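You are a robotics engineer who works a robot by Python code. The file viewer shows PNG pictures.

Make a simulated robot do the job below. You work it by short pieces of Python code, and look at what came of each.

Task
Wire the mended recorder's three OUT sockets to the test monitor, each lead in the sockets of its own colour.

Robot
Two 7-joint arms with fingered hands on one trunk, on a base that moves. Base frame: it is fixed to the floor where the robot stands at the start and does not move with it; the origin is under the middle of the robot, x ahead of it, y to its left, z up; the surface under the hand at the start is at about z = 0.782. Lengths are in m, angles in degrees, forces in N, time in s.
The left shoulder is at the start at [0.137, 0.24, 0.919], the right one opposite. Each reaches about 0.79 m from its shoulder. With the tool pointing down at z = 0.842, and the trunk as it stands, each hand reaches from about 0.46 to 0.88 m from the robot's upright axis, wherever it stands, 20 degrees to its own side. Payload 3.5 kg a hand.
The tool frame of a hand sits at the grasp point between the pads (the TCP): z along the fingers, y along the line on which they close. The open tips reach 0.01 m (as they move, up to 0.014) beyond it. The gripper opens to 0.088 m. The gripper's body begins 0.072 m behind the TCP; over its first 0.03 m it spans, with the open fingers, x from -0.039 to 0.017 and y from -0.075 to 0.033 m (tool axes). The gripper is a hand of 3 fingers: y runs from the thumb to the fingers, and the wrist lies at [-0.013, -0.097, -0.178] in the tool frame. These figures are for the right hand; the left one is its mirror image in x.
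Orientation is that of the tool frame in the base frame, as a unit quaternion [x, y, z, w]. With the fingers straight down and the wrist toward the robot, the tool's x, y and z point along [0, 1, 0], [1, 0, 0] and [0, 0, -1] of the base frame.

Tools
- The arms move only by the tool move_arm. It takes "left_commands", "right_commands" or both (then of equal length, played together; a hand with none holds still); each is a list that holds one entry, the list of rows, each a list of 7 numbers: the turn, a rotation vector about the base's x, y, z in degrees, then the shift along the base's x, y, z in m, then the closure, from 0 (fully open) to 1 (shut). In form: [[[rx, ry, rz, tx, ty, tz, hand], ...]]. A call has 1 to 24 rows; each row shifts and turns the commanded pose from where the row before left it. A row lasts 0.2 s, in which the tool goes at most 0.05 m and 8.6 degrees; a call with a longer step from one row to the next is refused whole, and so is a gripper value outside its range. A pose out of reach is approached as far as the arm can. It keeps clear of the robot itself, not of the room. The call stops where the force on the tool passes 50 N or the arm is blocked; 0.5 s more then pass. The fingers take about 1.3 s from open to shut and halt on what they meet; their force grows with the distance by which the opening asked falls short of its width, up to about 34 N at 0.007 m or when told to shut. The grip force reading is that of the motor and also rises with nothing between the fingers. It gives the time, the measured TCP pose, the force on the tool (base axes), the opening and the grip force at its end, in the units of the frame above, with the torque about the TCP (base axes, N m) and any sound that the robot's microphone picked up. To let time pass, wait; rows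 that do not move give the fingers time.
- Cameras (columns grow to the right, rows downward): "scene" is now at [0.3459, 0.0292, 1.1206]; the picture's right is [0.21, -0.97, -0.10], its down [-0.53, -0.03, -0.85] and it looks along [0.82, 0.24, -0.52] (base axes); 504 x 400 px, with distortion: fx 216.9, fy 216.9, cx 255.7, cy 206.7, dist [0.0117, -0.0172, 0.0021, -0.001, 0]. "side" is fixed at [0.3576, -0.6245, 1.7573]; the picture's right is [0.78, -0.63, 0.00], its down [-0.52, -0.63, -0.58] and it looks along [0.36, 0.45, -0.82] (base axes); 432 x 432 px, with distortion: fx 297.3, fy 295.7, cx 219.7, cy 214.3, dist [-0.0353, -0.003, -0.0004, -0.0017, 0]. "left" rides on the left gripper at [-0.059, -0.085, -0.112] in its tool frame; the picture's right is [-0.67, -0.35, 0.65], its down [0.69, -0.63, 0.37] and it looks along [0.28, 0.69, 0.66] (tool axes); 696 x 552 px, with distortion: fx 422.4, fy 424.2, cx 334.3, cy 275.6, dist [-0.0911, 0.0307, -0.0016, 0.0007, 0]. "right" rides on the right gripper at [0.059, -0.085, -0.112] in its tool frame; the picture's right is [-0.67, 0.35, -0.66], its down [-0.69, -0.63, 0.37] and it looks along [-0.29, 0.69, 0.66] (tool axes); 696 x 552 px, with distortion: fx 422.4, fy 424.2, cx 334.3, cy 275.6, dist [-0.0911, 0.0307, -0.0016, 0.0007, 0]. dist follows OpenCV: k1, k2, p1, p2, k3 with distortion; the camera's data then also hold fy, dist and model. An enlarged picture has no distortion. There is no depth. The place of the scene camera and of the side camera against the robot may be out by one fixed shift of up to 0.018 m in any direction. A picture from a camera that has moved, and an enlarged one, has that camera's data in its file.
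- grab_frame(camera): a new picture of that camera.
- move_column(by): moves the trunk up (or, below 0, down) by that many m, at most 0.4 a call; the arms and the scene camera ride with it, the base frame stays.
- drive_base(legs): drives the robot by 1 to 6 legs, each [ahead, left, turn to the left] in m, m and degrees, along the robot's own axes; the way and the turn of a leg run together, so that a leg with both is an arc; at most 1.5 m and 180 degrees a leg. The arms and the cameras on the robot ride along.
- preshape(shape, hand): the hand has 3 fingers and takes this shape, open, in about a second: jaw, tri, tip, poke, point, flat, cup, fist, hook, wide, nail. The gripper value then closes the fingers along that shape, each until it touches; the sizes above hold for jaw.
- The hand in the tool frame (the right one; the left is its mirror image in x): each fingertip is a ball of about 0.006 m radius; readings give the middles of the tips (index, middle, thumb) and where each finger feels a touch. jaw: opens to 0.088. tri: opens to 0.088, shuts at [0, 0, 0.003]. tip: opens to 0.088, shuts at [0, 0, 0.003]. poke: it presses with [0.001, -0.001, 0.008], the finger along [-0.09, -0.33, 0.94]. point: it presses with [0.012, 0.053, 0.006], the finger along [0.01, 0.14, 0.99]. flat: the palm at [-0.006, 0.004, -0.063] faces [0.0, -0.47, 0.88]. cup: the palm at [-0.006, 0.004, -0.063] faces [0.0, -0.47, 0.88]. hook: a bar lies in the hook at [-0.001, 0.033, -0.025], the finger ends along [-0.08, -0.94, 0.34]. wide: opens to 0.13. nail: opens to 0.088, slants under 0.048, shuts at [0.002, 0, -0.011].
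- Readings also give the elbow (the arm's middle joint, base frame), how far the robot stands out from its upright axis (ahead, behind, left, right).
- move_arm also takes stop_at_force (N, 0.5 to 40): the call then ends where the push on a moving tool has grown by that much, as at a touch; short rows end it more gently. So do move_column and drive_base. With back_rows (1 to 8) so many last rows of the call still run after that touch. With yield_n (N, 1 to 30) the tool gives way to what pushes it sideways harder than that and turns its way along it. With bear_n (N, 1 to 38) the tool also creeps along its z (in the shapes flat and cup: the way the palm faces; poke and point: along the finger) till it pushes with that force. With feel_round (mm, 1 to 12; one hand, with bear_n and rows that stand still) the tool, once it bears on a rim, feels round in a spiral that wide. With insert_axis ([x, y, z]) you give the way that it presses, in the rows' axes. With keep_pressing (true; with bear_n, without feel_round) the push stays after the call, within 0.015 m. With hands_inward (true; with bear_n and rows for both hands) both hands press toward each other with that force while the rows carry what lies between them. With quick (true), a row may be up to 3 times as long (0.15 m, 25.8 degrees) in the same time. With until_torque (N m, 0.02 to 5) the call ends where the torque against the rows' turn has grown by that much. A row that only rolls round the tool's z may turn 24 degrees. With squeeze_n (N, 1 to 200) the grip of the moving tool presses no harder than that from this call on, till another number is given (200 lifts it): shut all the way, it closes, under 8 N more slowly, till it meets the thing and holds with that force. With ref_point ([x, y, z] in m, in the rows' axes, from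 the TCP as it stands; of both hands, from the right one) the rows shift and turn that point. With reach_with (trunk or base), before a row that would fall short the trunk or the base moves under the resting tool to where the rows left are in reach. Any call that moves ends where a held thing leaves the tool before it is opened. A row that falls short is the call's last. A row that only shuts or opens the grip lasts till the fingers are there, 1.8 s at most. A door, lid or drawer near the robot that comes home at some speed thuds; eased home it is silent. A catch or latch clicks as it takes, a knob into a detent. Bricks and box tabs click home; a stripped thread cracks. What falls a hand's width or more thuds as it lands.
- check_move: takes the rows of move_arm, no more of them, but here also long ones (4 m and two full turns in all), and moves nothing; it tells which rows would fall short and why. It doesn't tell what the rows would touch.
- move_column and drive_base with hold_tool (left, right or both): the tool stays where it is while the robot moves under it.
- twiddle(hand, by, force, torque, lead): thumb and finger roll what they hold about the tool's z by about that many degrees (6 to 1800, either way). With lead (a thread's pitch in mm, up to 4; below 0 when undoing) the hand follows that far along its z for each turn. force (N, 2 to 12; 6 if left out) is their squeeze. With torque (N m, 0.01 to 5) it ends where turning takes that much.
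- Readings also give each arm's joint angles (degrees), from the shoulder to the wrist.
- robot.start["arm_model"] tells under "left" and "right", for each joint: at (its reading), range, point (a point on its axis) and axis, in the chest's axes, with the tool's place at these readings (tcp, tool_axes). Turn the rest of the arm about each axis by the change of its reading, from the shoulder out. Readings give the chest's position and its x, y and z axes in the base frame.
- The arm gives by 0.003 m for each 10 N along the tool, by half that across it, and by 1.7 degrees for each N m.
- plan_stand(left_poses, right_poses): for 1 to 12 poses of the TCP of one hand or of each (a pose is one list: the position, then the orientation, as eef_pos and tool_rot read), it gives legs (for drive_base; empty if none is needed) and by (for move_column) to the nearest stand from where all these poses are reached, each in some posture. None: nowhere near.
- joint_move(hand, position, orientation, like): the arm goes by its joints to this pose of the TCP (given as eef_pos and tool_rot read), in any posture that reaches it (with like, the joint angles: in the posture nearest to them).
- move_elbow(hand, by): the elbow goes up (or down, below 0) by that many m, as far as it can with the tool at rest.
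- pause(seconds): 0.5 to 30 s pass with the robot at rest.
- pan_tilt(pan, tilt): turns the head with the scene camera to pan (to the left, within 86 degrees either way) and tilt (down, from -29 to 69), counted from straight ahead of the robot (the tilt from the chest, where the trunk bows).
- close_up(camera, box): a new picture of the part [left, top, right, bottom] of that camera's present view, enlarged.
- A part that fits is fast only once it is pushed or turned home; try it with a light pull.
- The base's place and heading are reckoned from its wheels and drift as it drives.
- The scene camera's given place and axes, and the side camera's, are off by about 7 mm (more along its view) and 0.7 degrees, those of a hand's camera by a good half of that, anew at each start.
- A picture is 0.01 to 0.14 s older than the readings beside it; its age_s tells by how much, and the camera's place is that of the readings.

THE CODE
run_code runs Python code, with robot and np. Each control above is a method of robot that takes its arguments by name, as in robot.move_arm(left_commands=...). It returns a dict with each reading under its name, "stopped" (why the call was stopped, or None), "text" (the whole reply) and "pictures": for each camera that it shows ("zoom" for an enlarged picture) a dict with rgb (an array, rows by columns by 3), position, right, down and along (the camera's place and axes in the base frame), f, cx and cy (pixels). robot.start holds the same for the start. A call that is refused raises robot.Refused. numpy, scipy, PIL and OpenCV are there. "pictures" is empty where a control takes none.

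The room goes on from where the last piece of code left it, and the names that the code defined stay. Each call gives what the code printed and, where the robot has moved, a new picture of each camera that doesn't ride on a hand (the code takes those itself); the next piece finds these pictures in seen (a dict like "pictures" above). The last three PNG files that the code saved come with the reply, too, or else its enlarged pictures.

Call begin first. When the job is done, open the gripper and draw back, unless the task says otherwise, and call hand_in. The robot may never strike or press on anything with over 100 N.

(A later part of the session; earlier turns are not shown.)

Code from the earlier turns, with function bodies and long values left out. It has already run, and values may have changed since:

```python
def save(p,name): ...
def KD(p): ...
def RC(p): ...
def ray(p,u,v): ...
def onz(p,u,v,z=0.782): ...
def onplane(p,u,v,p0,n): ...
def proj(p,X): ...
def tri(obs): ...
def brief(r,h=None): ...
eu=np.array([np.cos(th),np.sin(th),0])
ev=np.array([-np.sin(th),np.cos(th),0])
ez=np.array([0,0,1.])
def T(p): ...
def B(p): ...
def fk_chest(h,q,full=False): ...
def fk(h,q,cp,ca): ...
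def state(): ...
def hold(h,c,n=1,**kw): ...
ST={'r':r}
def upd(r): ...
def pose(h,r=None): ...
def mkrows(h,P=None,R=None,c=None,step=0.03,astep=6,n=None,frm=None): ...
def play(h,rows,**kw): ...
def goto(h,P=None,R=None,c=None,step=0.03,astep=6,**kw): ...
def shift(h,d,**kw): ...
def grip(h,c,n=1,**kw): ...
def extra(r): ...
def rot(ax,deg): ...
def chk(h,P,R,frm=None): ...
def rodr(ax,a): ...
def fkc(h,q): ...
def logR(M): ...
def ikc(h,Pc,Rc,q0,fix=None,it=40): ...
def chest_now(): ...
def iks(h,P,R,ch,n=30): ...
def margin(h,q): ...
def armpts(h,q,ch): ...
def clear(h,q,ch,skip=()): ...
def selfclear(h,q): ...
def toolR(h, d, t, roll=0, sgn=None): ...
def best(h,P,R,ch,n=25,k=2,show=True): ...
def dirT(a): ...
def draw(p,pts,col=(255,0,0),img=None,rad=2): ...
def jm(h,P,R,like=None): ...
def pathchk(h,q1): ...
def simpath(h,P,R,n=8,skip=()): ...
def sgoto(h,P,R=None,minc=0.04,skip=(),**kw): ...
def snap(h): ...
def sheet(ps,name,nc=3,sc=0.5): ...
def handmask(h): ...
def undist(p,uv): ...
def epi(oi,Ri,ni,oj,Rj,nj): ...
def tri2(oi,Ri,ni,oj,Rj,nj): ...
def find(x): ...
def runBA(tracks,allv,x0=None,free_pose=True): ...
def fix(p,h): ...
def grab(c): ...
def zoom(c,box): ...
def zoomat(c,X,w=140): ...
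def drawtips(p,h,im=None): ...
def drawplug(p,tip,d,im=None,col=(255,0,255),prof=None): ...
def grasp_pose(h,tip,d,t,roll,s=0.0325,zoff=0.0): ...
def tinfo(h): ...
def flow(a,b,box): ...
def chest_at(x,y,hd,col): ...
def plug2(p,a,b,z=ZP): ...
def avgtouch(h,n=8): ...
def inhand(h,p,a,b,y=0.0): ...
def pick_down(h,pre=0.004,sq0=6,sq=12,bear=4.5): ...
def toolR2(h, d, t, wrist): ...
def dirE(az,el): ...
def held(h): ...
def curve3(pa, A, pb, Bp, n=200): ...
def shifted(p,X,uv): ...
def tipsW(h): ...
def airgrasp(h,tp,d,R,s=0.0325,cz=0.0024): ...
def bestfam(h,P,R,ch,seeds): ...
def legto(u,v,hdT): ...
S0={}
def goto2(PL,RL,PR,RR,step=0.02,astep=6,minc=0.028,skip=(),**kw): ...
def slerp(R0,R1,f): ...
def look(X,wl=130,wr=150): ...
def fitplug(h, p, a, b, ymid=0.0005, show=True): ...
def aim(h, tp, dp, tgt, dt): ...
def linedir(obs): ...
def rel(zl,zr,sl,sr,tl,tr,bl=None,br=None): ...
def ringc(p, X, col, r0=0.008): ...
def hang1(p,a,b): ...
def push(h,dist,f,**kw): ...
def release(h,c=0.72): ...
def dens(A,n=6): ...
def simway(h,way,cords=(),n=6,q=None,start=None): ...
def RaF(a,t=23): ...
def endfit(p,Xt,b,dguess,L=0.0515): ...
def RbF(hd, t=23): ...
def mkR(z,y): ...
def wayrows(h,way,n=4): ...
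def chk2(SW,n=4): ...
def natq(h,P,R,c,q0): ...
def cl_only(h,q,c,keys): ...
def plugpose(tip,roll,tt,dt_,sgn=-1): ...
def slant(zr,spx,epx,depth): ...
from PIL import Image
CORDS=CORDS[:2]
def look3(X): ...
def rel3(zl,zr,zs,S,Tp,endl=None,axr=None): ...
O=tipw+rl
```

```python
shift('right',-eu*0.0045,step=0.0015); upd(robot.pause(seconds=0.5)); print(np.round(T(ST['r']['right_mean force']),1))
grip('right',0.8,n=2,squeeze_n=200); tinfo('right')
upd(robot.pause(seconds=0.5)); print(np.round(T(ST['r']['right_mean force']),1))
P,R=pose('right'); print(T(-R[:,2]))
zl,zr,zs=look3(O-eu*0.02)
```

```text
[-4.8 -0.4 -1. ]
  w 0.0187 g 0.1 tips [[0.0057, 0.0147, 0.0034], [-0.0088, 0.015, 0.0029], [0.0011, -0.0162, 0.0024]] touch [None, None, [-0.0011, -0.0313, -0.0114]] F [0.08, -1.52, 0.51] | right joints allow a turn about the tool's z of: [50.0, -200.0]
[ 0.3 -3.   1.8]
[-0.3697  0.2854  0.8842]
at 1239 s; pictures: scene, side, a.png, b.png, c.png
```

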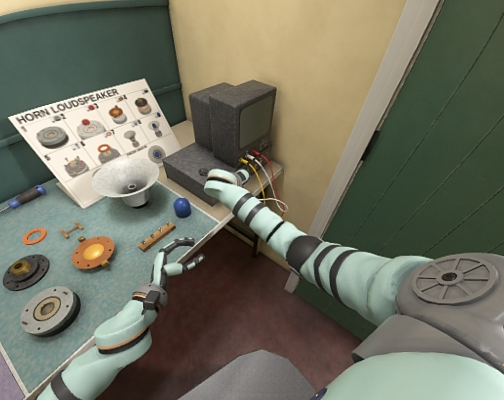

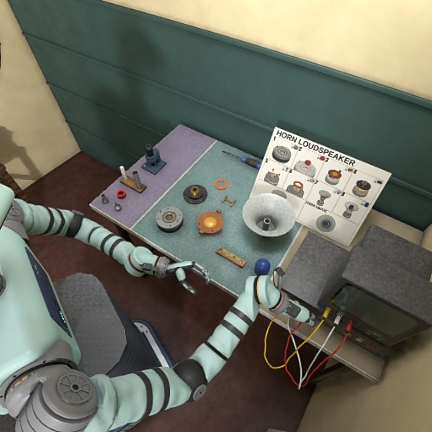

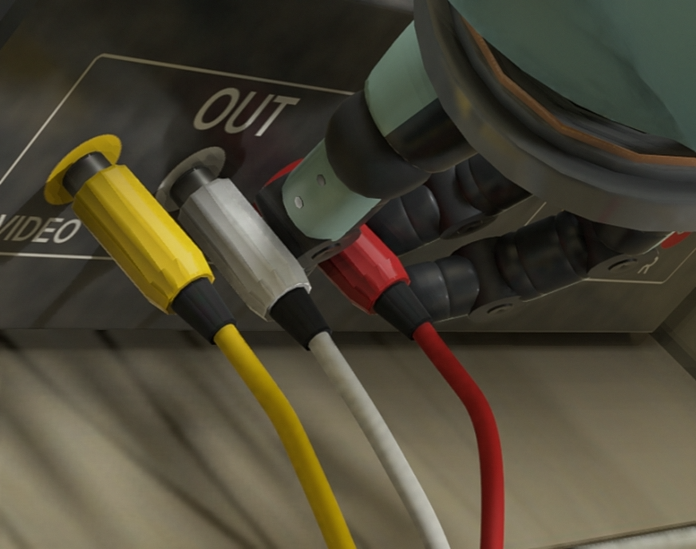

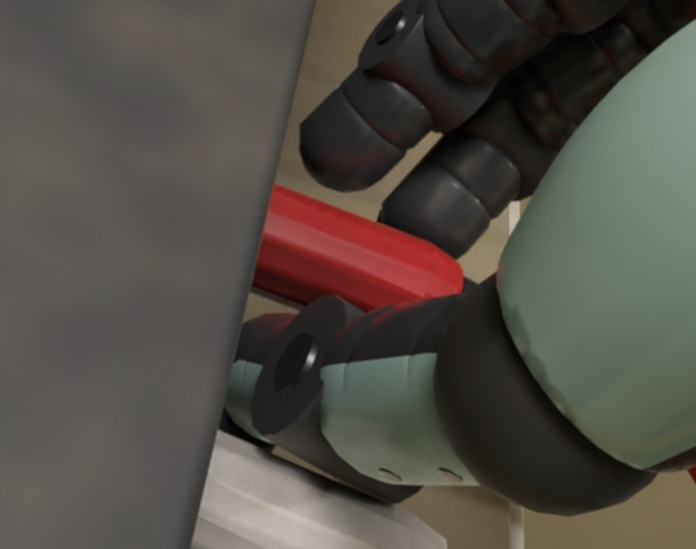

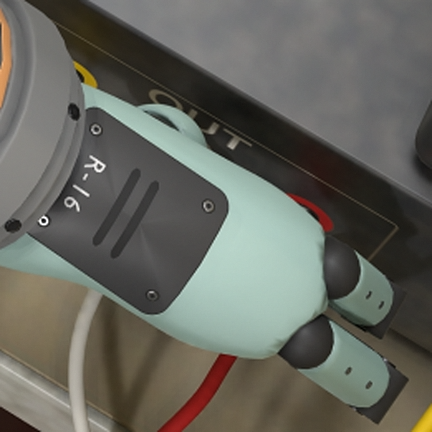

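```python
r=shift('right',B([-0.001,-0.0005,0.012]),step=0.003,stop_at_force=5); print(r['stopped']); tinfo('right')
if r['stopped'] is None:
    r=shift('right',B([-0.02,0.018,0.04]),step=0.006,stop_at_force=4); print(r['stopped']); tinfo('right')
zl,zr,zs=look3(O-eu*0.02+ev*0.02)
```

```text
None
  w 0.0171 g 0.1 tips [[0.0057, 0.0147, 0.0034], [-0.0088, 0.015, 0.0029], [-0.0004, -0.0162, 0.0028]] touch None F [-0.3, 0.1, 1.0] | right joints allow a turn about the tool's z of: [60.0, -210.0]
None
  w 0.017 g 0.0 tips [[0.0057, 0.0147, 0.0034], [-0.0088, 0.015, 0.0029], [-0.0004, -0.0162, 0.0028]] touch None F [0.5, 0.2, -0.4] | right joints allow a turn about the tool's z of: [70.0, -120.0]
at 1243 s; pictures: scene, side, a.png, b.png, c.png
```

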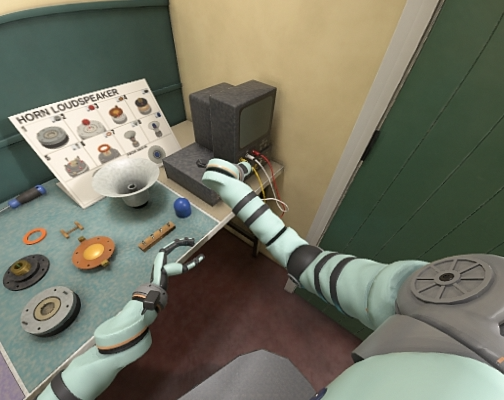

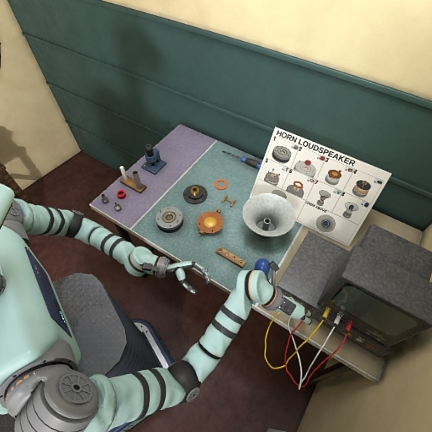

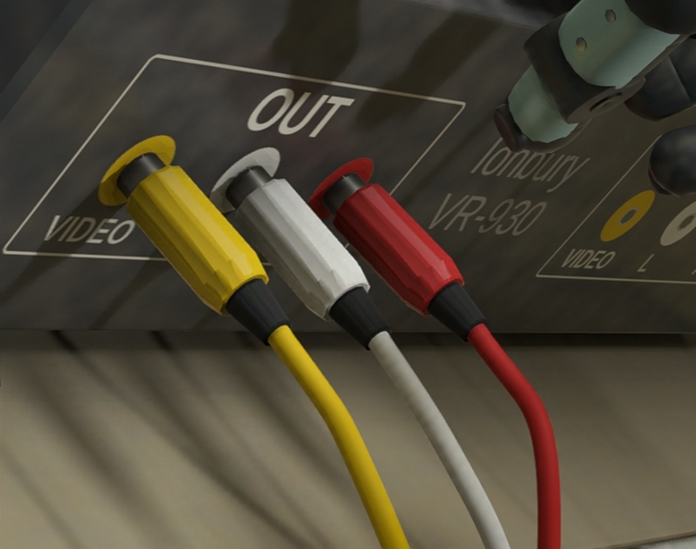

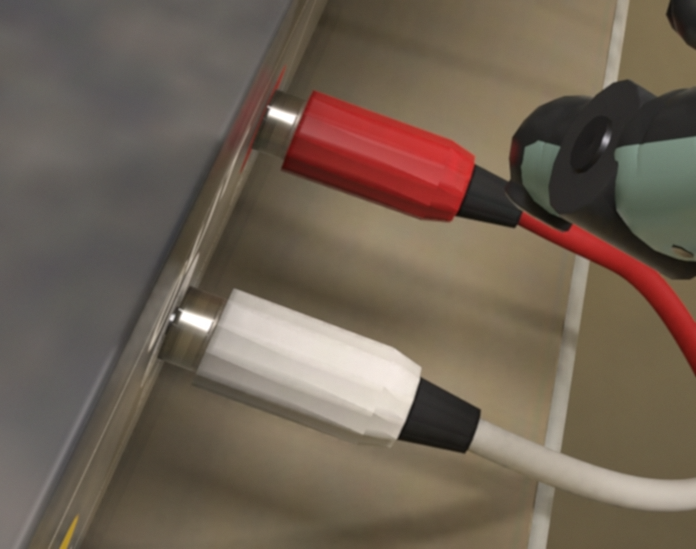

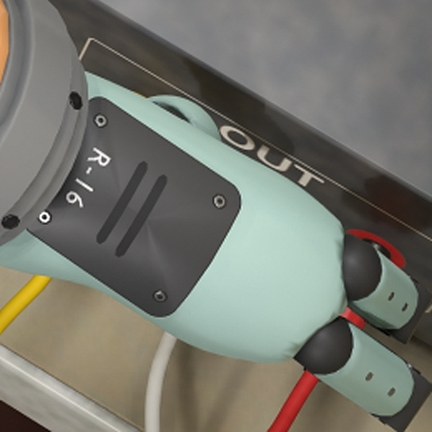

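```python
g=grab('right'); save(g,'a.png'); print(T(g['position']))
dO=O-B(S0['or']) if abs(S0['or'][1]+0.765)<0.01 else O-S0['or']
SS={k:((B(v) if abs(S0['or'][1]+0.765)<0.01 else v)+dO) for k,v in S0.items()}
ims=[zoomat('right',SS[k]-eu*0.005,116) for k in ['oy','ow','or','my','mw','mr']]
sheet(ims,'b.png',3,0.7)
```

```text
[ 0.535  -0.6204  0.9813]
at 1243 s; pictures: a.png, b.png
```

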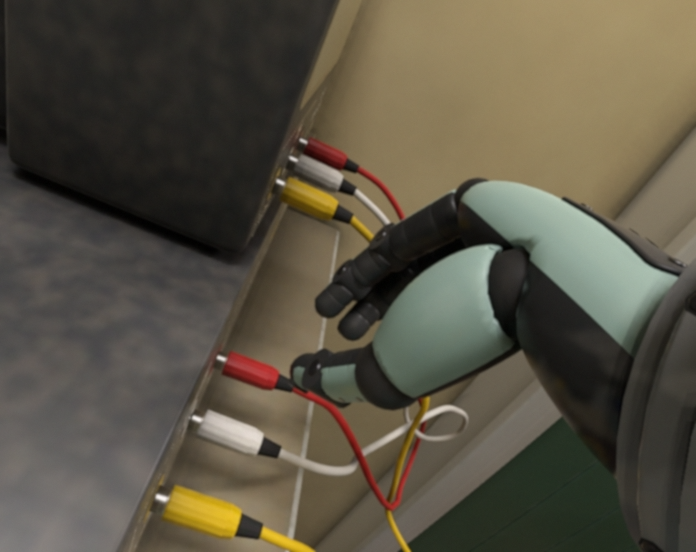

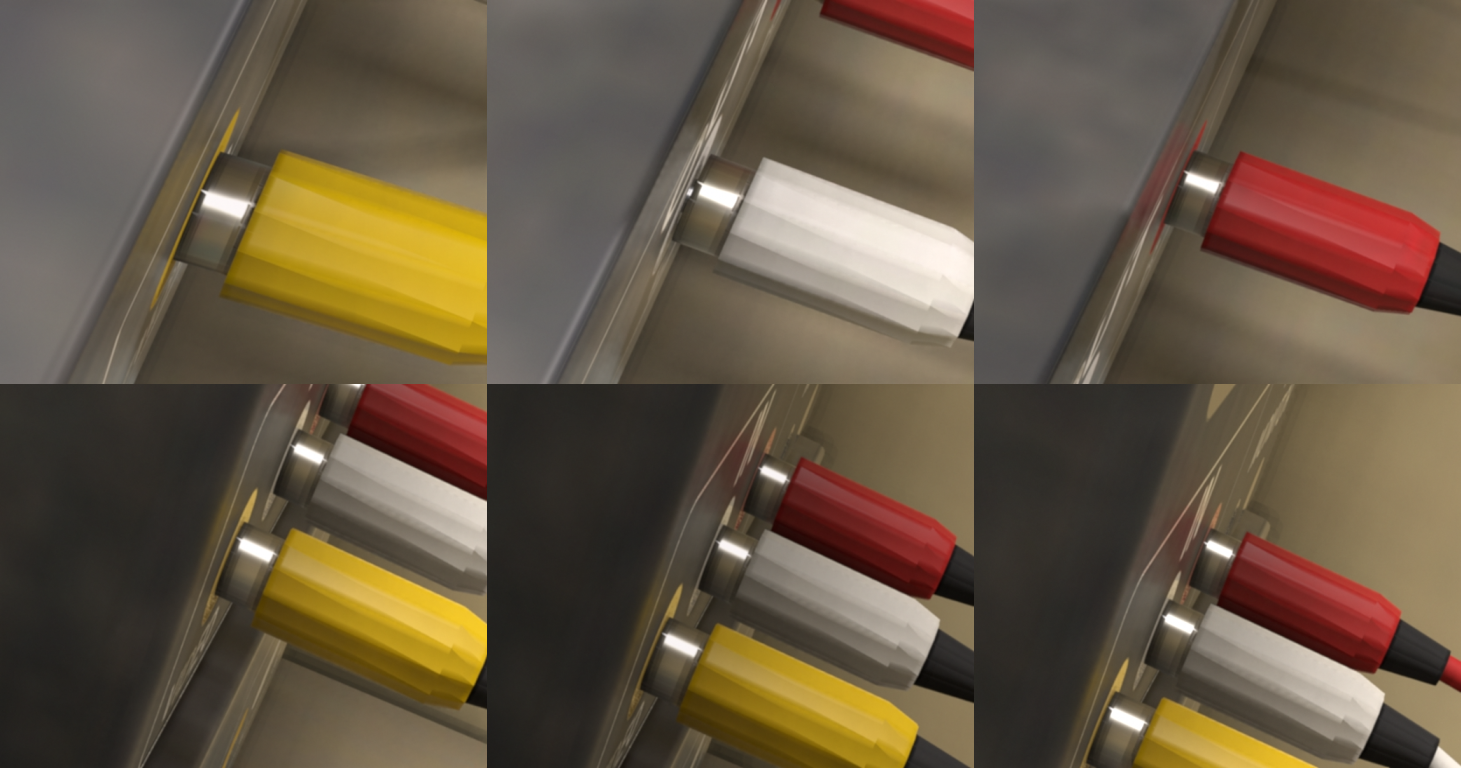

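```python
P,R=pose('right')
Pseat=P-B([-0.021,0.0175,0.052]); ax=Pseat+R@np.array([-0.001,-0.001,0.002]); print('red axis',T(ax),'O',T(O))
W=SS['ow']; print('W',T(W))
t=np.radians(22); dw=np.array([np.cos(t),0,np.sin(t)]); tw=np.array([-0.001,-0.0005,0.003])+0.033*dw
Wt=B([T(W)[0]+0.013,(T(ax)[1]+T(O)[1])/2+0.034,(T(ax)[2]+T(O)[2])/2])
Pw,Rw=plugpose(Wt,-2,tw,dw,sgn=1); print(T(Pw))
w=[(Pw+B([-0.008,0,0.035]),Rw),(Pw,Rw)]
simway('right',w,CORDS)
r=sgoto('right',*w[0],minc=0.012,step=0.008,astep=3,stop_at_force=3); print(r and r['stopped'])
tinfo('right')
zl=zoomat('left',W-eu*0.02+ez*0.015,130); zr=zoomat('right',W-eu*0.02+ez*0.012,300); zs=zoomat('side',W-eu*0.02,50)
Image.fromarray(drawplug(zl,Wt,eu)).save('a.png'); Image.fromarray(drawtips(zr,'right',drawplug(zr,Wt,eu))).save('b.png'); save(zs,'c.png')
```

```text
red axis [ 0.529  -0.7589  0.8253] O [ 0.5461 -0.7612  0.8236]
W [ 0.5461 -0.7272  0.8236]
[ 0.5259 -0.7264  0.8276]
   [ 0.518 -0.726  0.863] (np.float64(0.038), 'rec', 13) margin 37 [  39.   14.   -3.   83.   15. -105.  117.] cords [0.034 0.028]
   [ 0.526 -0.726  0.828] (np.float64(0.018), 'rec', 13) margin 38 [ 39.  15.  -6.  77.  12. -98. 119.] cords [0.018 0.013]
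None
  w 0.017 g 0.0 tips [[0.0057, 0.0147, 0.0034], [-0.0088, 0.015, 0.0029], [-0.0004, -0.0162, 0.0028]] touch None F [0.3, 0.1, -0.7] | right joints allow a turn about the tool's z of: [70.0, -90.0]
at 1244 s; pictures: scene, side, a.png, b.png, c.png
```

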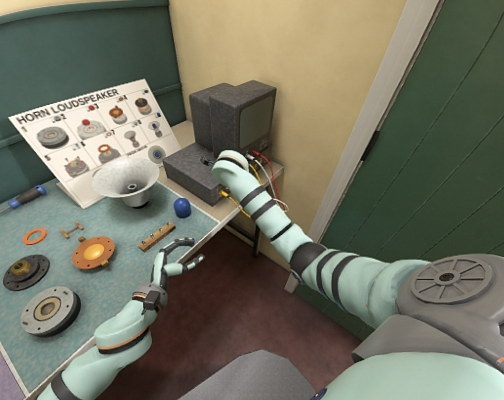

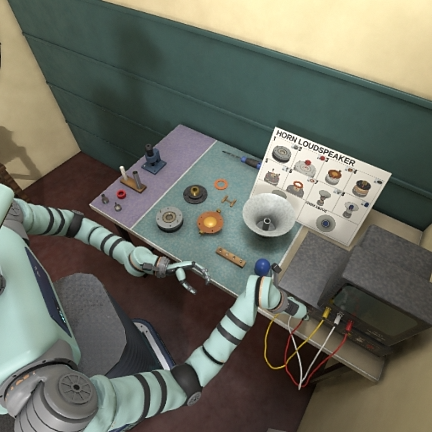

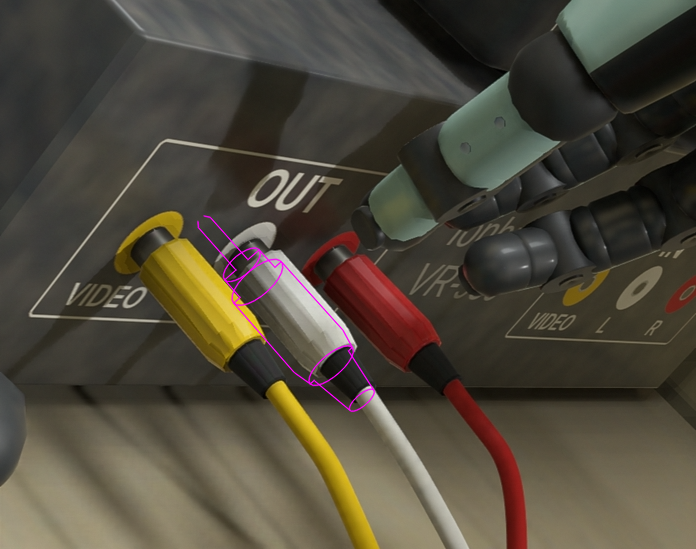

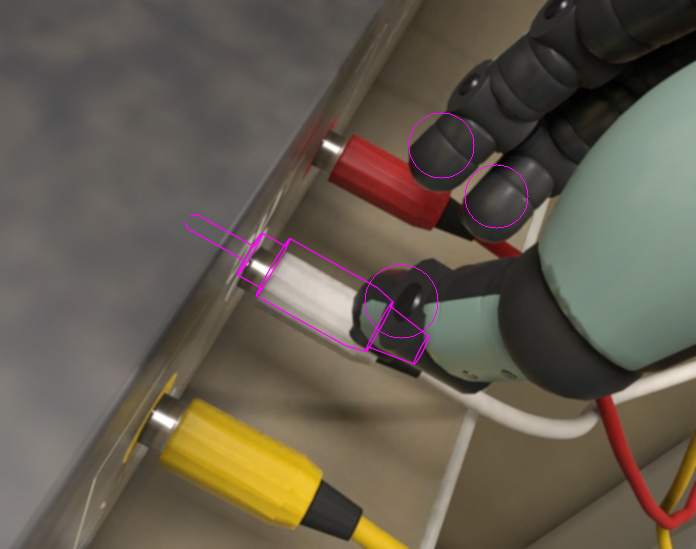

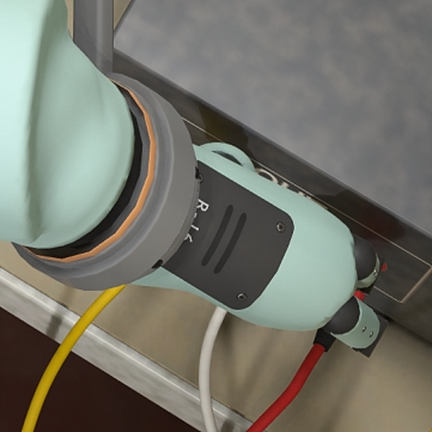

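```python
r=shift('right',Pw-pose('right')[0],step=0.004,stop_at_force=2.5); print(r['stopped'])
tinfo('right'); print(T(pose('right')[0]),T(Pw))
zl=zoomat('left',W-eu*0.02,116); zr=zoomat('right',W-eu*0.02,220); zs=zoomat('side',W-eu*0.02,50)
save(zl,'a.png'); Image.fromarray(drawtips(zr,'right',drawplug(zr,Wt,eu))).save('b.png')
```

```text
STOPPED stopped in row 10 (right hand): the force on the tool changed by as much as was asked; the commanded pose now lies on the row's line, as far along as the tool got
stopped in row 10 (right hand): the force on the tool changed by as much as was asked; the commanded pose now lies on the row's line, as far along as the tool got
  w 0.0172 g 0.0 tips [[0.0057, 0.0147, 0.0034], [-0.0093, 0.0139, 0.0032], [-0.0004, -0.0162, 0.0028]] touch [None, [-0.0098, 0.0314, 0.0004], None] F [0.1, 0.4, 1.1] | right joints allow a turn about the tool's z of: [70.0, -90.0] | stopped in row 10 (right hand): the force on the tool changed by as much as was asked; the commanded pose now lies on the row's line, as far along as the tool got
[ 0.526  -0.7275  0.8321] [ 0.5259 -0.7264  0.8276]
at 1248 s; pictures: scene, side, a.png, b.png
```

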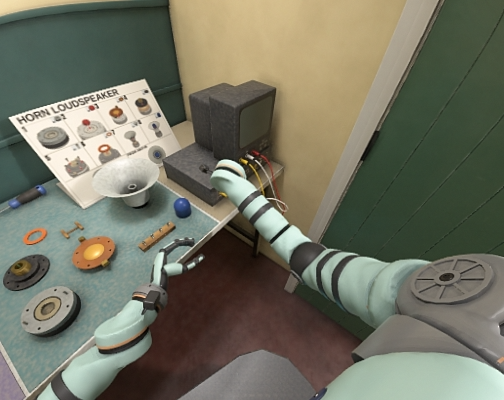

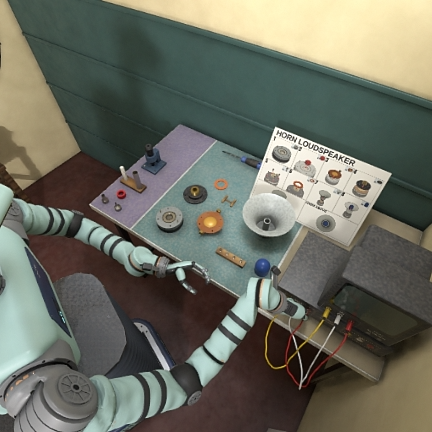

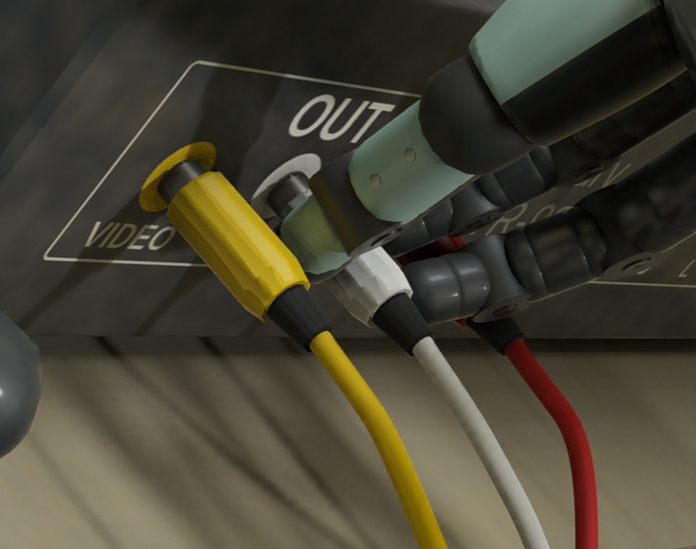

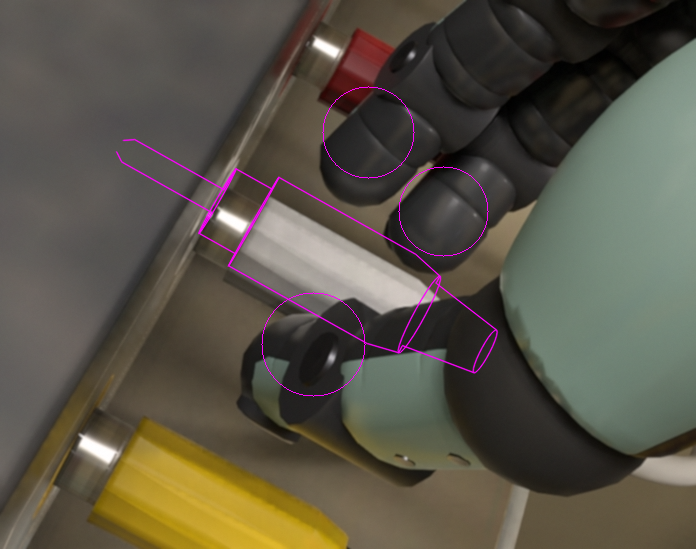

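```python
shift('right',B([0,0.001,0.003]))
grip('right',0.84,n=2); tinfo('right')
Pw,Rw=plugpose(Wt+B([0,0.001,0]),-11,tw,dw,sgn=1)
r=goto('right',Pw+B([0,0,0.005]),Rw,step=0.003,astep=2,stop_at_force=2.5); print(r['stopped']); tinfo('right')
if r['stopped'] is None:
    r=shift('right',Pw-pose('right')[0],step=0.002,stop_at_force=2.5); print(r['stopped']); tinfo('right')
print(T(pose('right')[0]),T(Pw))
zl=zoomat('left',W-eu*0.02,116); zr=zoomat('right',W-eu*0.02,220); zs=zoomat('side',W-eu*0.02,50)
save(zl,'a.png'); Image.fromarray(drawtips(zr,'right',drawplug(zr,Wt,eu))).save('b.png')
```

```text
w 0.0138 g 0.1 tips [[0.0056, 0.0118, 0.0025], [-0.0094, 0.0125, 0.0029], [0.0001, -0.0128, 0.0019]] touch None F [0.2, 0.04, -0.05] | right joints allow a turn about the tool's z of: [70.0, -90.0]
None
  w 0.0129 g 0.1 tips [[0.0043, 0.0135, 0.0033], [-0.0084, 0.0133, 0.0037], [-0.0002, -0.0137, 0.0031]] touch None F [0.2, -0.1, -0.7] | right joints allow a turn about the tool's z of: [70.0, -200.0]
None
  w 0.0129 g 0.0 tips [[0.0043, 0.0135, 0.0033], [-0.0084, 0.0133, 0.0037], [-0.0002, -0.0137, 0.0031]] touch None F [0.1, -0.1, 0.0] | right joints allow a turn about the tool's z of: [70.0, -200.0]
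[ 0.5252 -0.7241  0.8279] [ 0.5259 -0.7249  0.8276]
at 1254 s; pictures: scene, side, a.png, b.png
```

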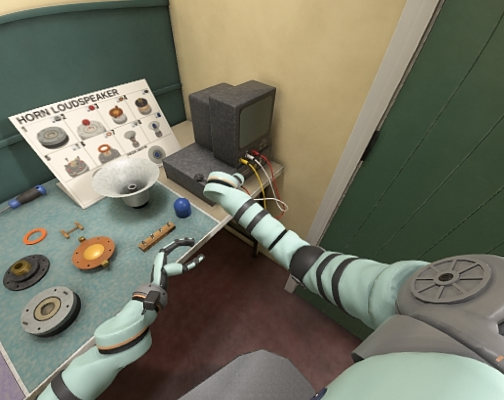

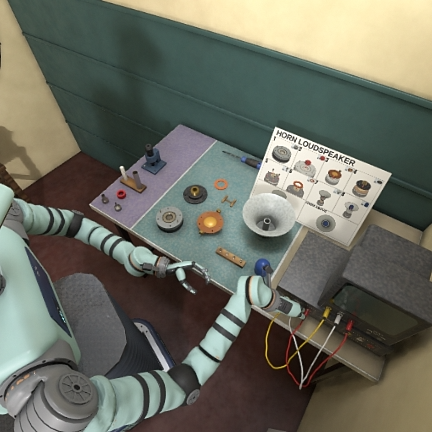

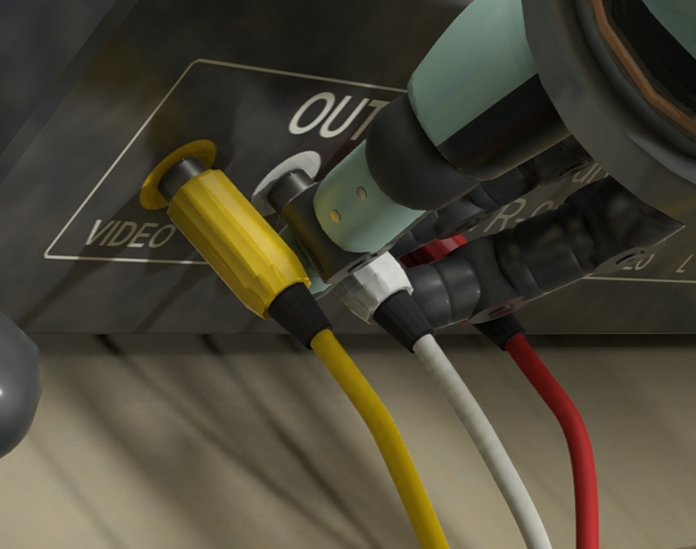

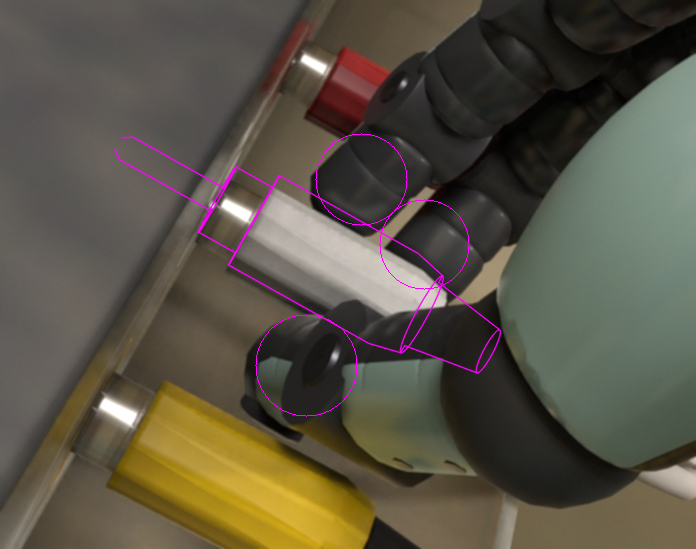

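```python
grip('right',1.0,n=1,squeeze_n=5); tinfo('right')
grip('right',1.0,n=2,squeeze_n=11); tinfo('right')
upd(robot.pause(seconds=0.5)); print(np.round(T(ST['r']['right_mean force']),1))
zl=zoomat('left',W-eu*0.02,116); zr=zoomat('right',W-eu*0.02,220)
save(zl,'a.png'); save(zr,'b.png')
```

```text
w 0.0065 g 4.9 tips [[0.0046, 0.0098, 0.0041], [-0.0097, 0.0093, 0.0041], [0.0, -0.0107, 0.0027]] touch [[0.0052, 0.006, 0.0042], [-0.008, 0.0042, 0.0022], [0.0001, -0.0059, 0.0027]] F [-0.12, -0.89, 0.61] | right joints allow a turn about the tool's z of: [70.0, -200.0]
  w 0.0067 g 11.3 tips [[0.0064, 0.0092, 0.0031], [-0.0091, 0.009, 0.0038], [0.0003, -0.0098, 0.0012]] touch [[0.0046, 0.006, 0.0044], [-0.0083, 0.0044, 0.003], [0.0005, -0.006, 0.0045]] F [0.31, -1.1, 0.21] | right joints allow a turn about the tool's z of: [70.0, -200.0]
[-0.7 -1.4  0.9]
at 1256 s; pictures: scene, side, a.png, b.png
```

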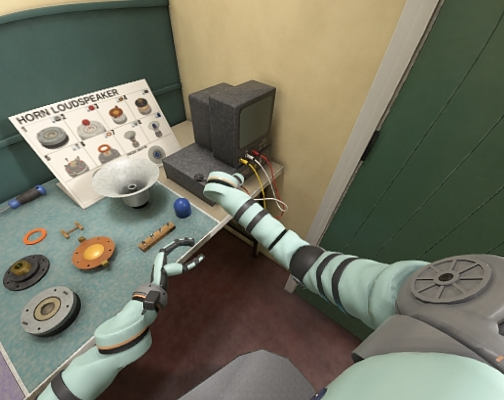

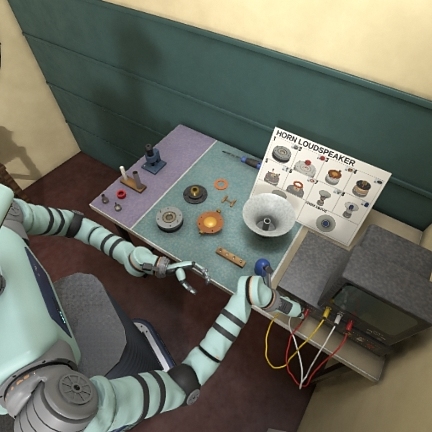

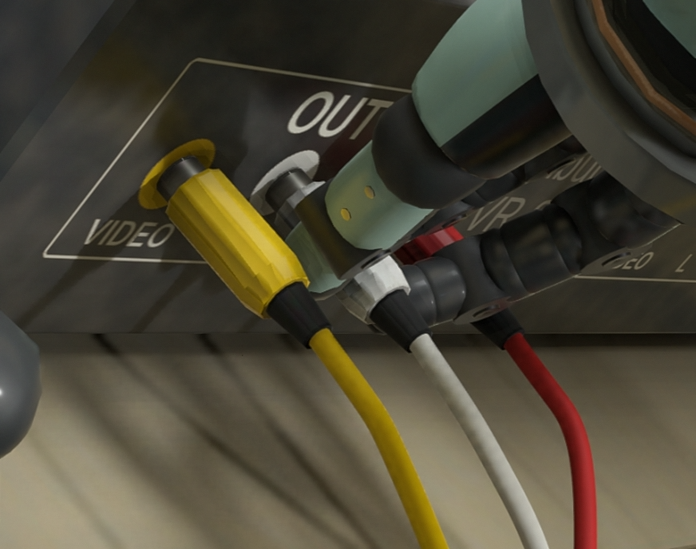

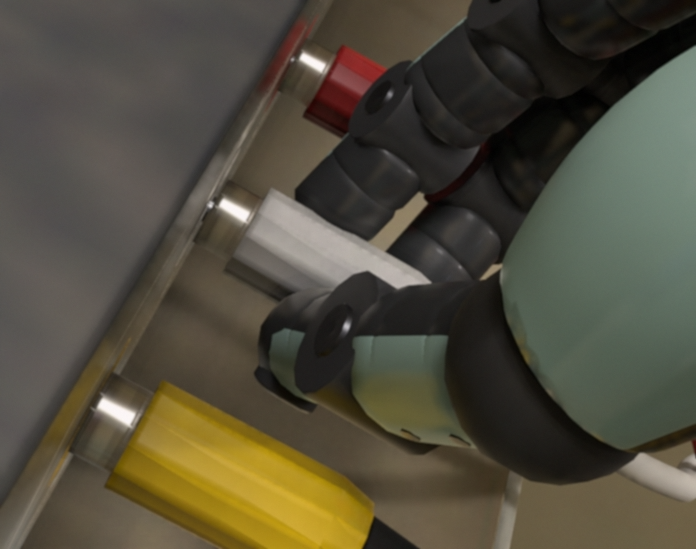

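```python
shift('right',B([0,-0.0005,0.0003]))
grip('right',1.0,n=2,squeeze_n=19); tinfo('right')
s=push('right',0.007,12); tinfo('right')
zl=zoomat('left',W-eu*0.02,116); zr=zoomat('right',W-eu*0.02,220)
save(zl,'a.png'); save(zr,'b.png')
```

```text
w 0.0065 g 19.0 tips [[0.0029, 0.0093, 0.0026], [-0.0103, 0.0089, 0.0028], [0.0004, -0.009, 0.002]] touch [[0.0016, 0.0057, 0.004], [-0.009, 0.0052, 0.0018], [0.0002, -0.0058, 0.0027]] F [0.33, -1.05, 0.65] | right joints allow a turn about the tool's z of: [70.0, -200.0]
  moved [ 4.8 -1.2  1.6] F [-10.4   1.3   2. ] g 18.6  []
  w 0.0063 g 19.1 tips [[0.0022, 0.0084, 0.0028], [-0.0114, 0.0078, 0.0031], [-0.0024, -0.0092, 0.0027]] touch [[0.0012, 0.0056, 0.0037], [-0.0099, 0.0056, 0.0013], [-0.0034, -0.006, 0.0025]] F [-10.25, -1.94, 1.98] |
at 1259 s; pictures: scene, side, a.png, b.png
```

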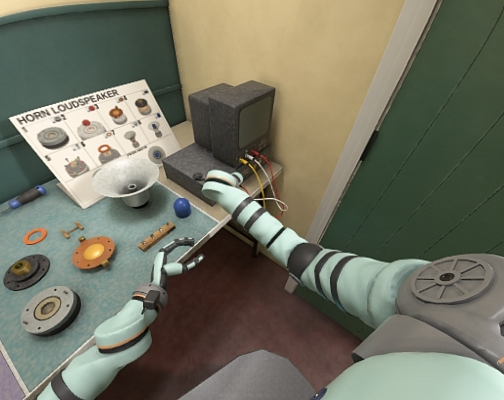

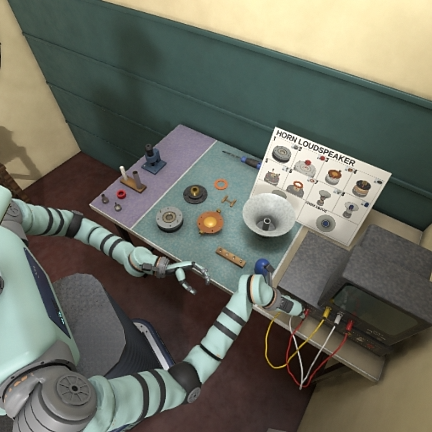

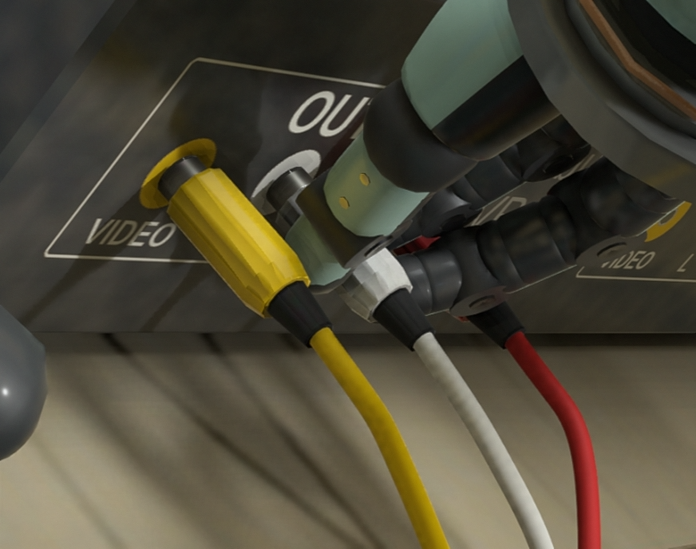

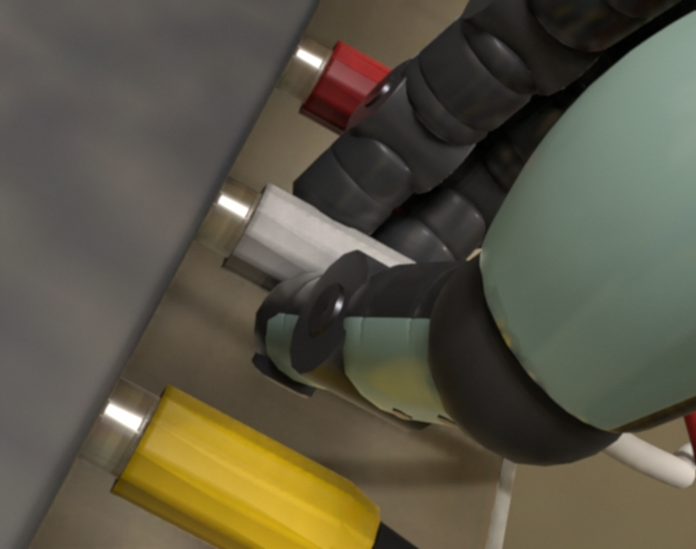

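```python
s=push('right',0.002,4); tinfo('right')
shift('right',-eu*0.006,step=0.0015); upd(robot.pause(seconds=0.5)); print(np.round(T(ST['r']['right_mean force']),1))
zl=zoomat('left',W-eu*0.02,116); zr=zoomat('right',W-eu*0.008,150)
save(zl,'a.png'); save(zr,'b.png')
```

```text
moved [ 0.4  0.1 -0.4] F [-13.9   1.7   2.3] g 18.7  []
  w 0.0063 g 19.0 tips [[0.0025, 0.0079, 0.0033], [-0.0114, 0.0078, 0.0031], [-0.0032, -0.0088, 0.0019]] touch [[0.0013, 0.0063, 0.0039], [-0.0109, 0.0063, 0.0022], [-0.0036, -0.0066, 0.003]] F [-13.81, -2.62, 2.31] | 
[-5.   2.   1.2]
at 1261 s; pictures: scene, side, a.png, b.png
```

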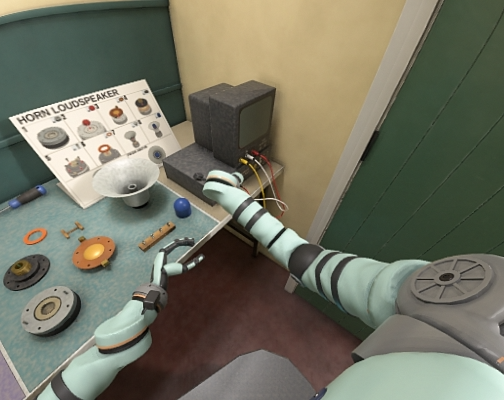

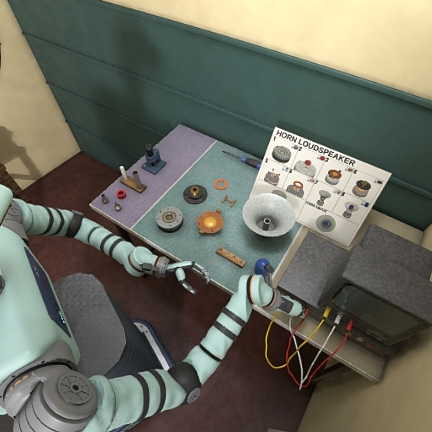

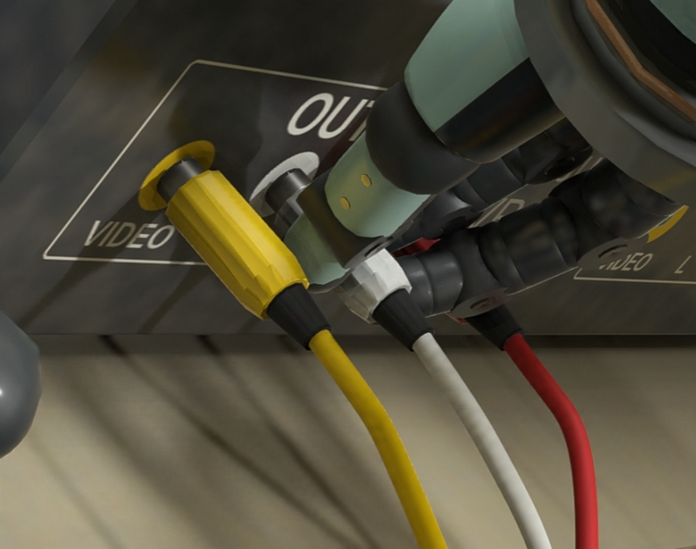

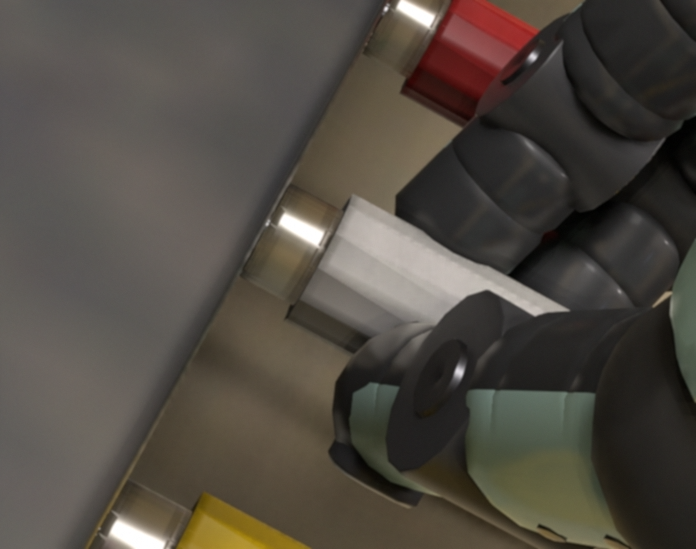

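```python
shift('right',-eu*0.0015)
grip('right',0.84,n=2,squeeze_n=200); tinfo('right')
zr=zoomat('right',W-eu*0.008,260); save(zr,'a.png')
r=shift('right',B([-0.001,0.001,0.012]),step=0.003,stop_at_force=4); print(r['stopped']); tinfo('right')
if r['stopped'] is None:
    r=shift('right',B([-0.002,0.006,0.03]),step=0.006,stop_at_force=4); print(r['stopped']); tinfo('right')
g=grab('right'); print(T(g['position']))
ims=[zoomat('right',SS[k]-eu*0.005,116) for k in ['oy','ow','or','my','mw','mr']]
sheet(ims,'b.png',3,0.7)
save(zoomat('left',W-eu*0.02,116),'c.png')
```

```text
w 0.0155 g 0.1 tips [[0.0032, 0.0127, 0.0031], [-0.0103, 0.013, 0.003], [-0.0012, -0.0144, 0.0014]] touch None F [-0.8, 0.47, 0.61] | right joints allow a turn about the tool's z of: [70.0, -200.0]
None
  w 0.0155 g 0.0 tips [[0.005, 0.0131, 0.0027], [-0.0086, 0.0137, 0.0028], [-0.0005, -0.0145, 0.0024]] touch None F [0.3, 0.1, -1.1] | right joints allow a turn about the tool's z of: [70.0, -110.0]
None
  w 0.0155 g 0.0 tips [[0.005, 0.0131, 0.0027], [-0.0086, 0.0137, 0.0028], [-0.0005, -0.0145, 0.0024]] touch None F [-0.4, -0.6, 0.2] | right joints allow a turn about the tool's z of: [70.0, -110.0]
[ 0.5393 -0.6014  0.9775]
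at 1266 s; pictures: scene, side, a.png, b.png, c.png
```

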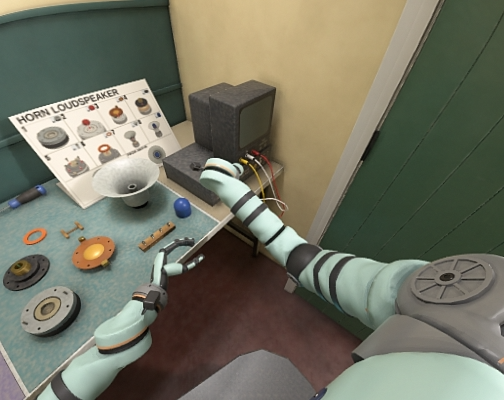

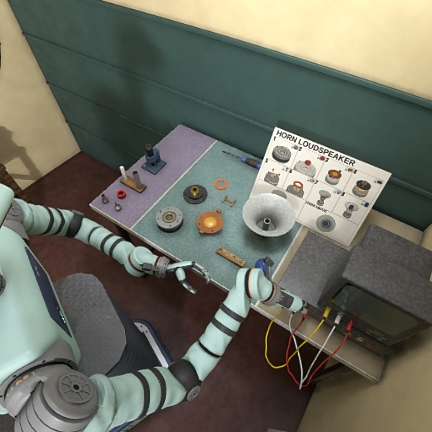

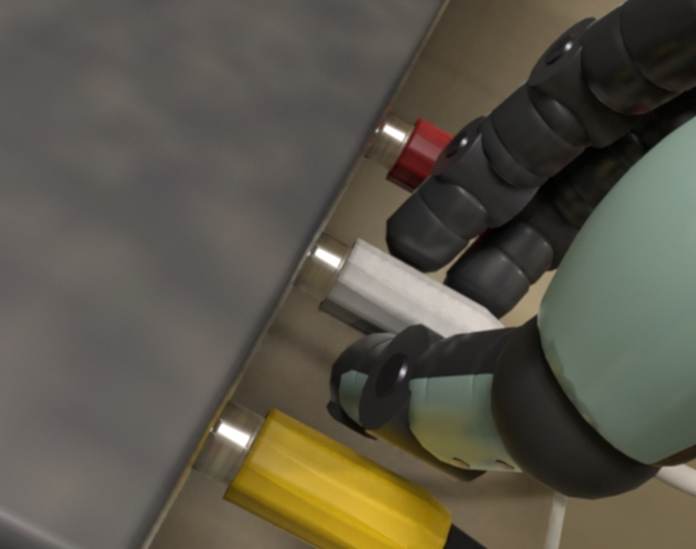

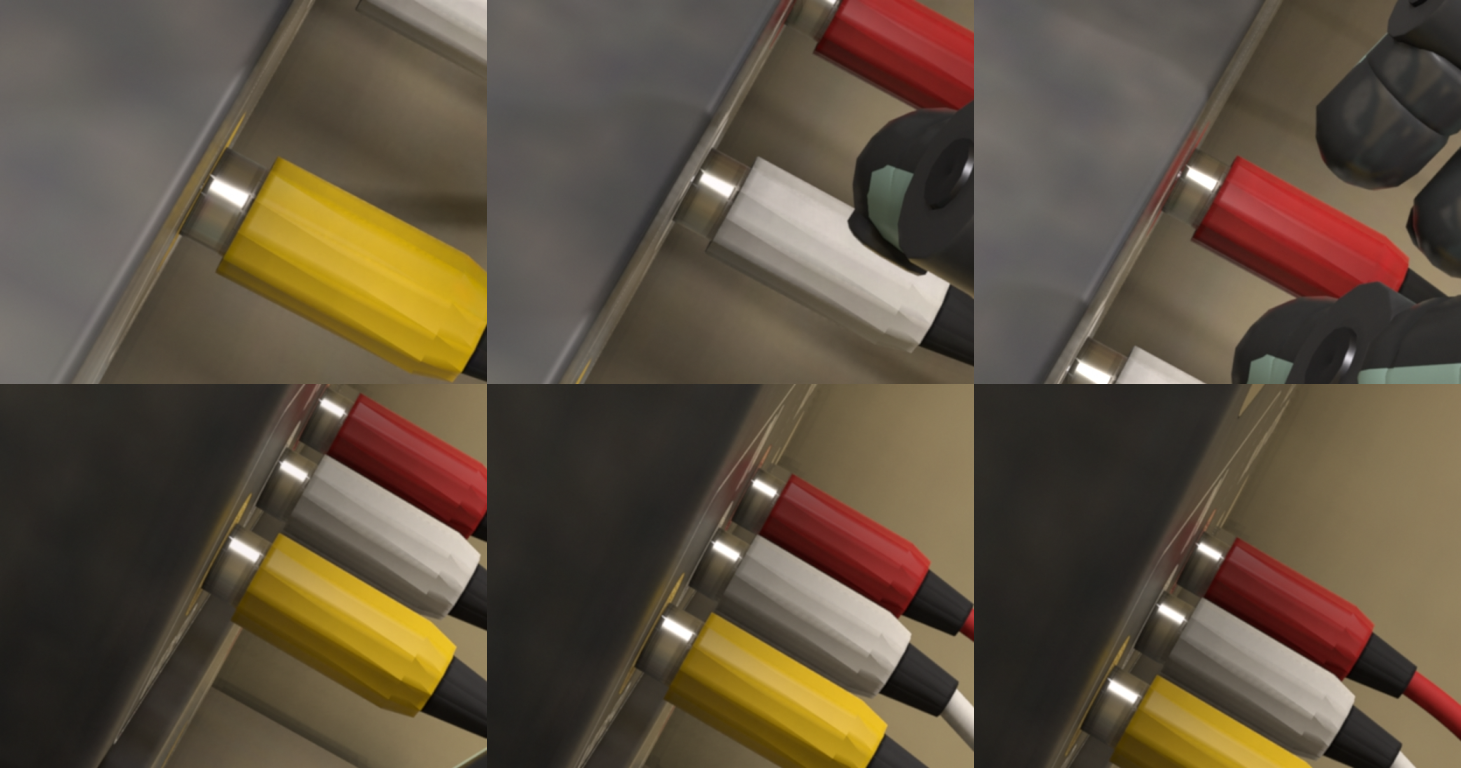

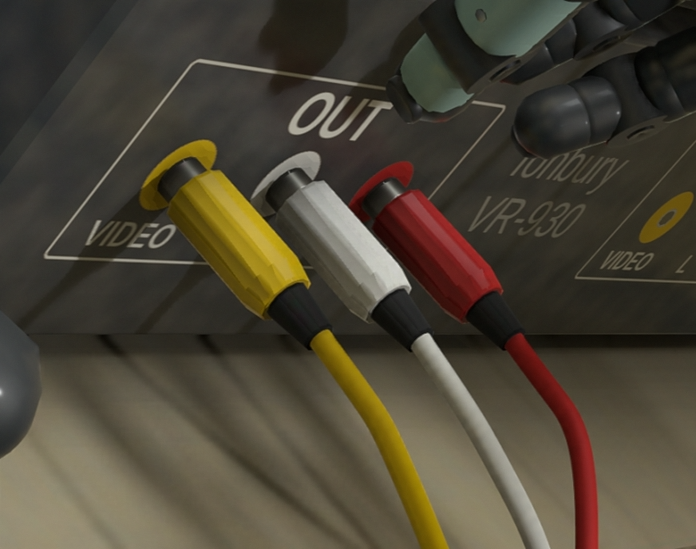

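```python
PL,RLn=pose('left')
r=sgoto('left',B([0.40,-0.28,1.02]),RLn,step=0.03); print('L',r and r['stopped'])
P,R=pose('right')
r=sgoto('right',B([0.48,-0.70,0.93]),R,minc=0.02,step=0.012,stop_at_force=4); print('R',r and r['stopped'])
r=sgoto('right',B([0.43,-0.64,1.02]),R,minc=0.03,step=0.025); print('R',r and r['stopped'])
print(np.round(ST['r']['right_joint angles']),T(np.array(ST['r']['right_elbow'])), T(pose('right')[0]), T(pose('left')[0]))
grip('right',0.0,n=2); grip('left',0.0,n=2); tinfo('right'); tinfo('left')
```

```text
NOT MOVED None left hand would fall short: row 12 (row 12: joint 4 at its end (1 is at the shoulder); short by 0.015 m and 0.0 degrees; the last pose is in reach with the trunk moved by 0.05 m; with reach_with the robot looks for a place from which the rows are in reach)
L None
R None
R None
[  40.   -1.   -2.  121.   13. -147.  115.] [ 0.1874 -0.5016  0.927 ] [ 0.4307 -0.6386  1.0205] [ 0.4013 -0.4598  0.8943]
  w 0.0878 g 0.1 tips [[0.0057, 0.0492, 0.0019], [-0.0092, 0.0504, 0.0036], [-0.0003, -0.0505, 0.0004]] touch None F [-0.05, -0.04, 0.0] | left joints allow a turn about the tool's z of: [300.0, -80.0]
  w 0.0802 g 0.1 tips [[-0.0058, 0.0504, 0.0017], [0.009, 0.0507, 0.0032], [0.0, -0.0492, 0.0021]] touch None F [0.06, 0.11, -0.08] | left joints allow a turn about the tool's z of: [300.0, -80.0]
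at 1278 s; pictures: scene, side
```

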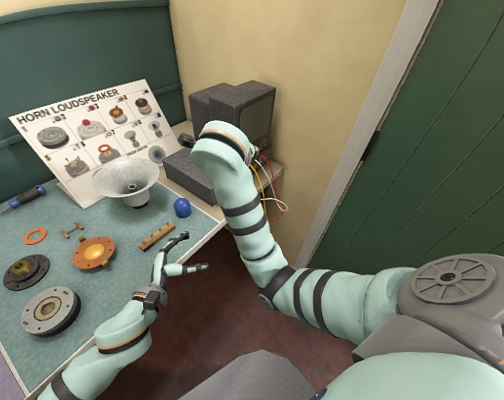

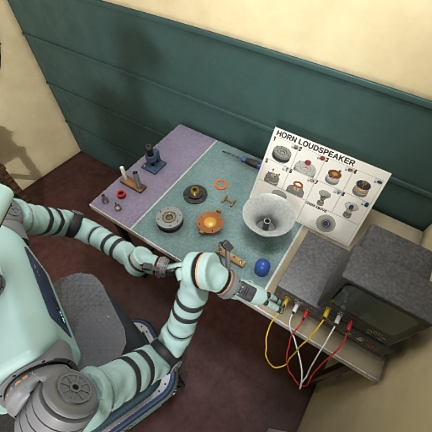

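```python
r=upd(robot.drive_base(legs=[[-0.12,0.06,0]])); print(r['stopped'], r['robot x, y, heading'])
upd(robot.pause(seconds=3))
print(T(pose('right')[0]),T(pose('left')[0])); tinfo('right'); tinfo('left')
C1=B([0.48,-0.78,0.83])
save(zoomat('side',C1,130),'a.png')
save(grab('left'),'b.png')
save(zoomat('left',B([0.52,-0.78,0.85]),190),'c.png')
```

```text
None [-0.0137, -0.1373, -2.5]
[ 0.3365 -0.5405  1.0192] [ 0.3055 -0.3612  0.8931]
  w 0.0878 g 0.1 tips [[0.0057, 0.0492, 0.0019], [-0.0092, 0.0504, 0.0036], [-0.0003, -0.0505, 0.0004]] touch None F [0.17, -0.18, 0.06] | 
  w 0.0802 g 0.0 tips [[-0.0058, 0.0504, 0.0017], [0.009, 0.0507, 0.0032], [0.0, -0.0492, 0.0021]] touch None F [0.05, 0.06, 0.02] |
at 1286 s; pictures: scene, side, a.png, b.png, c.png
```

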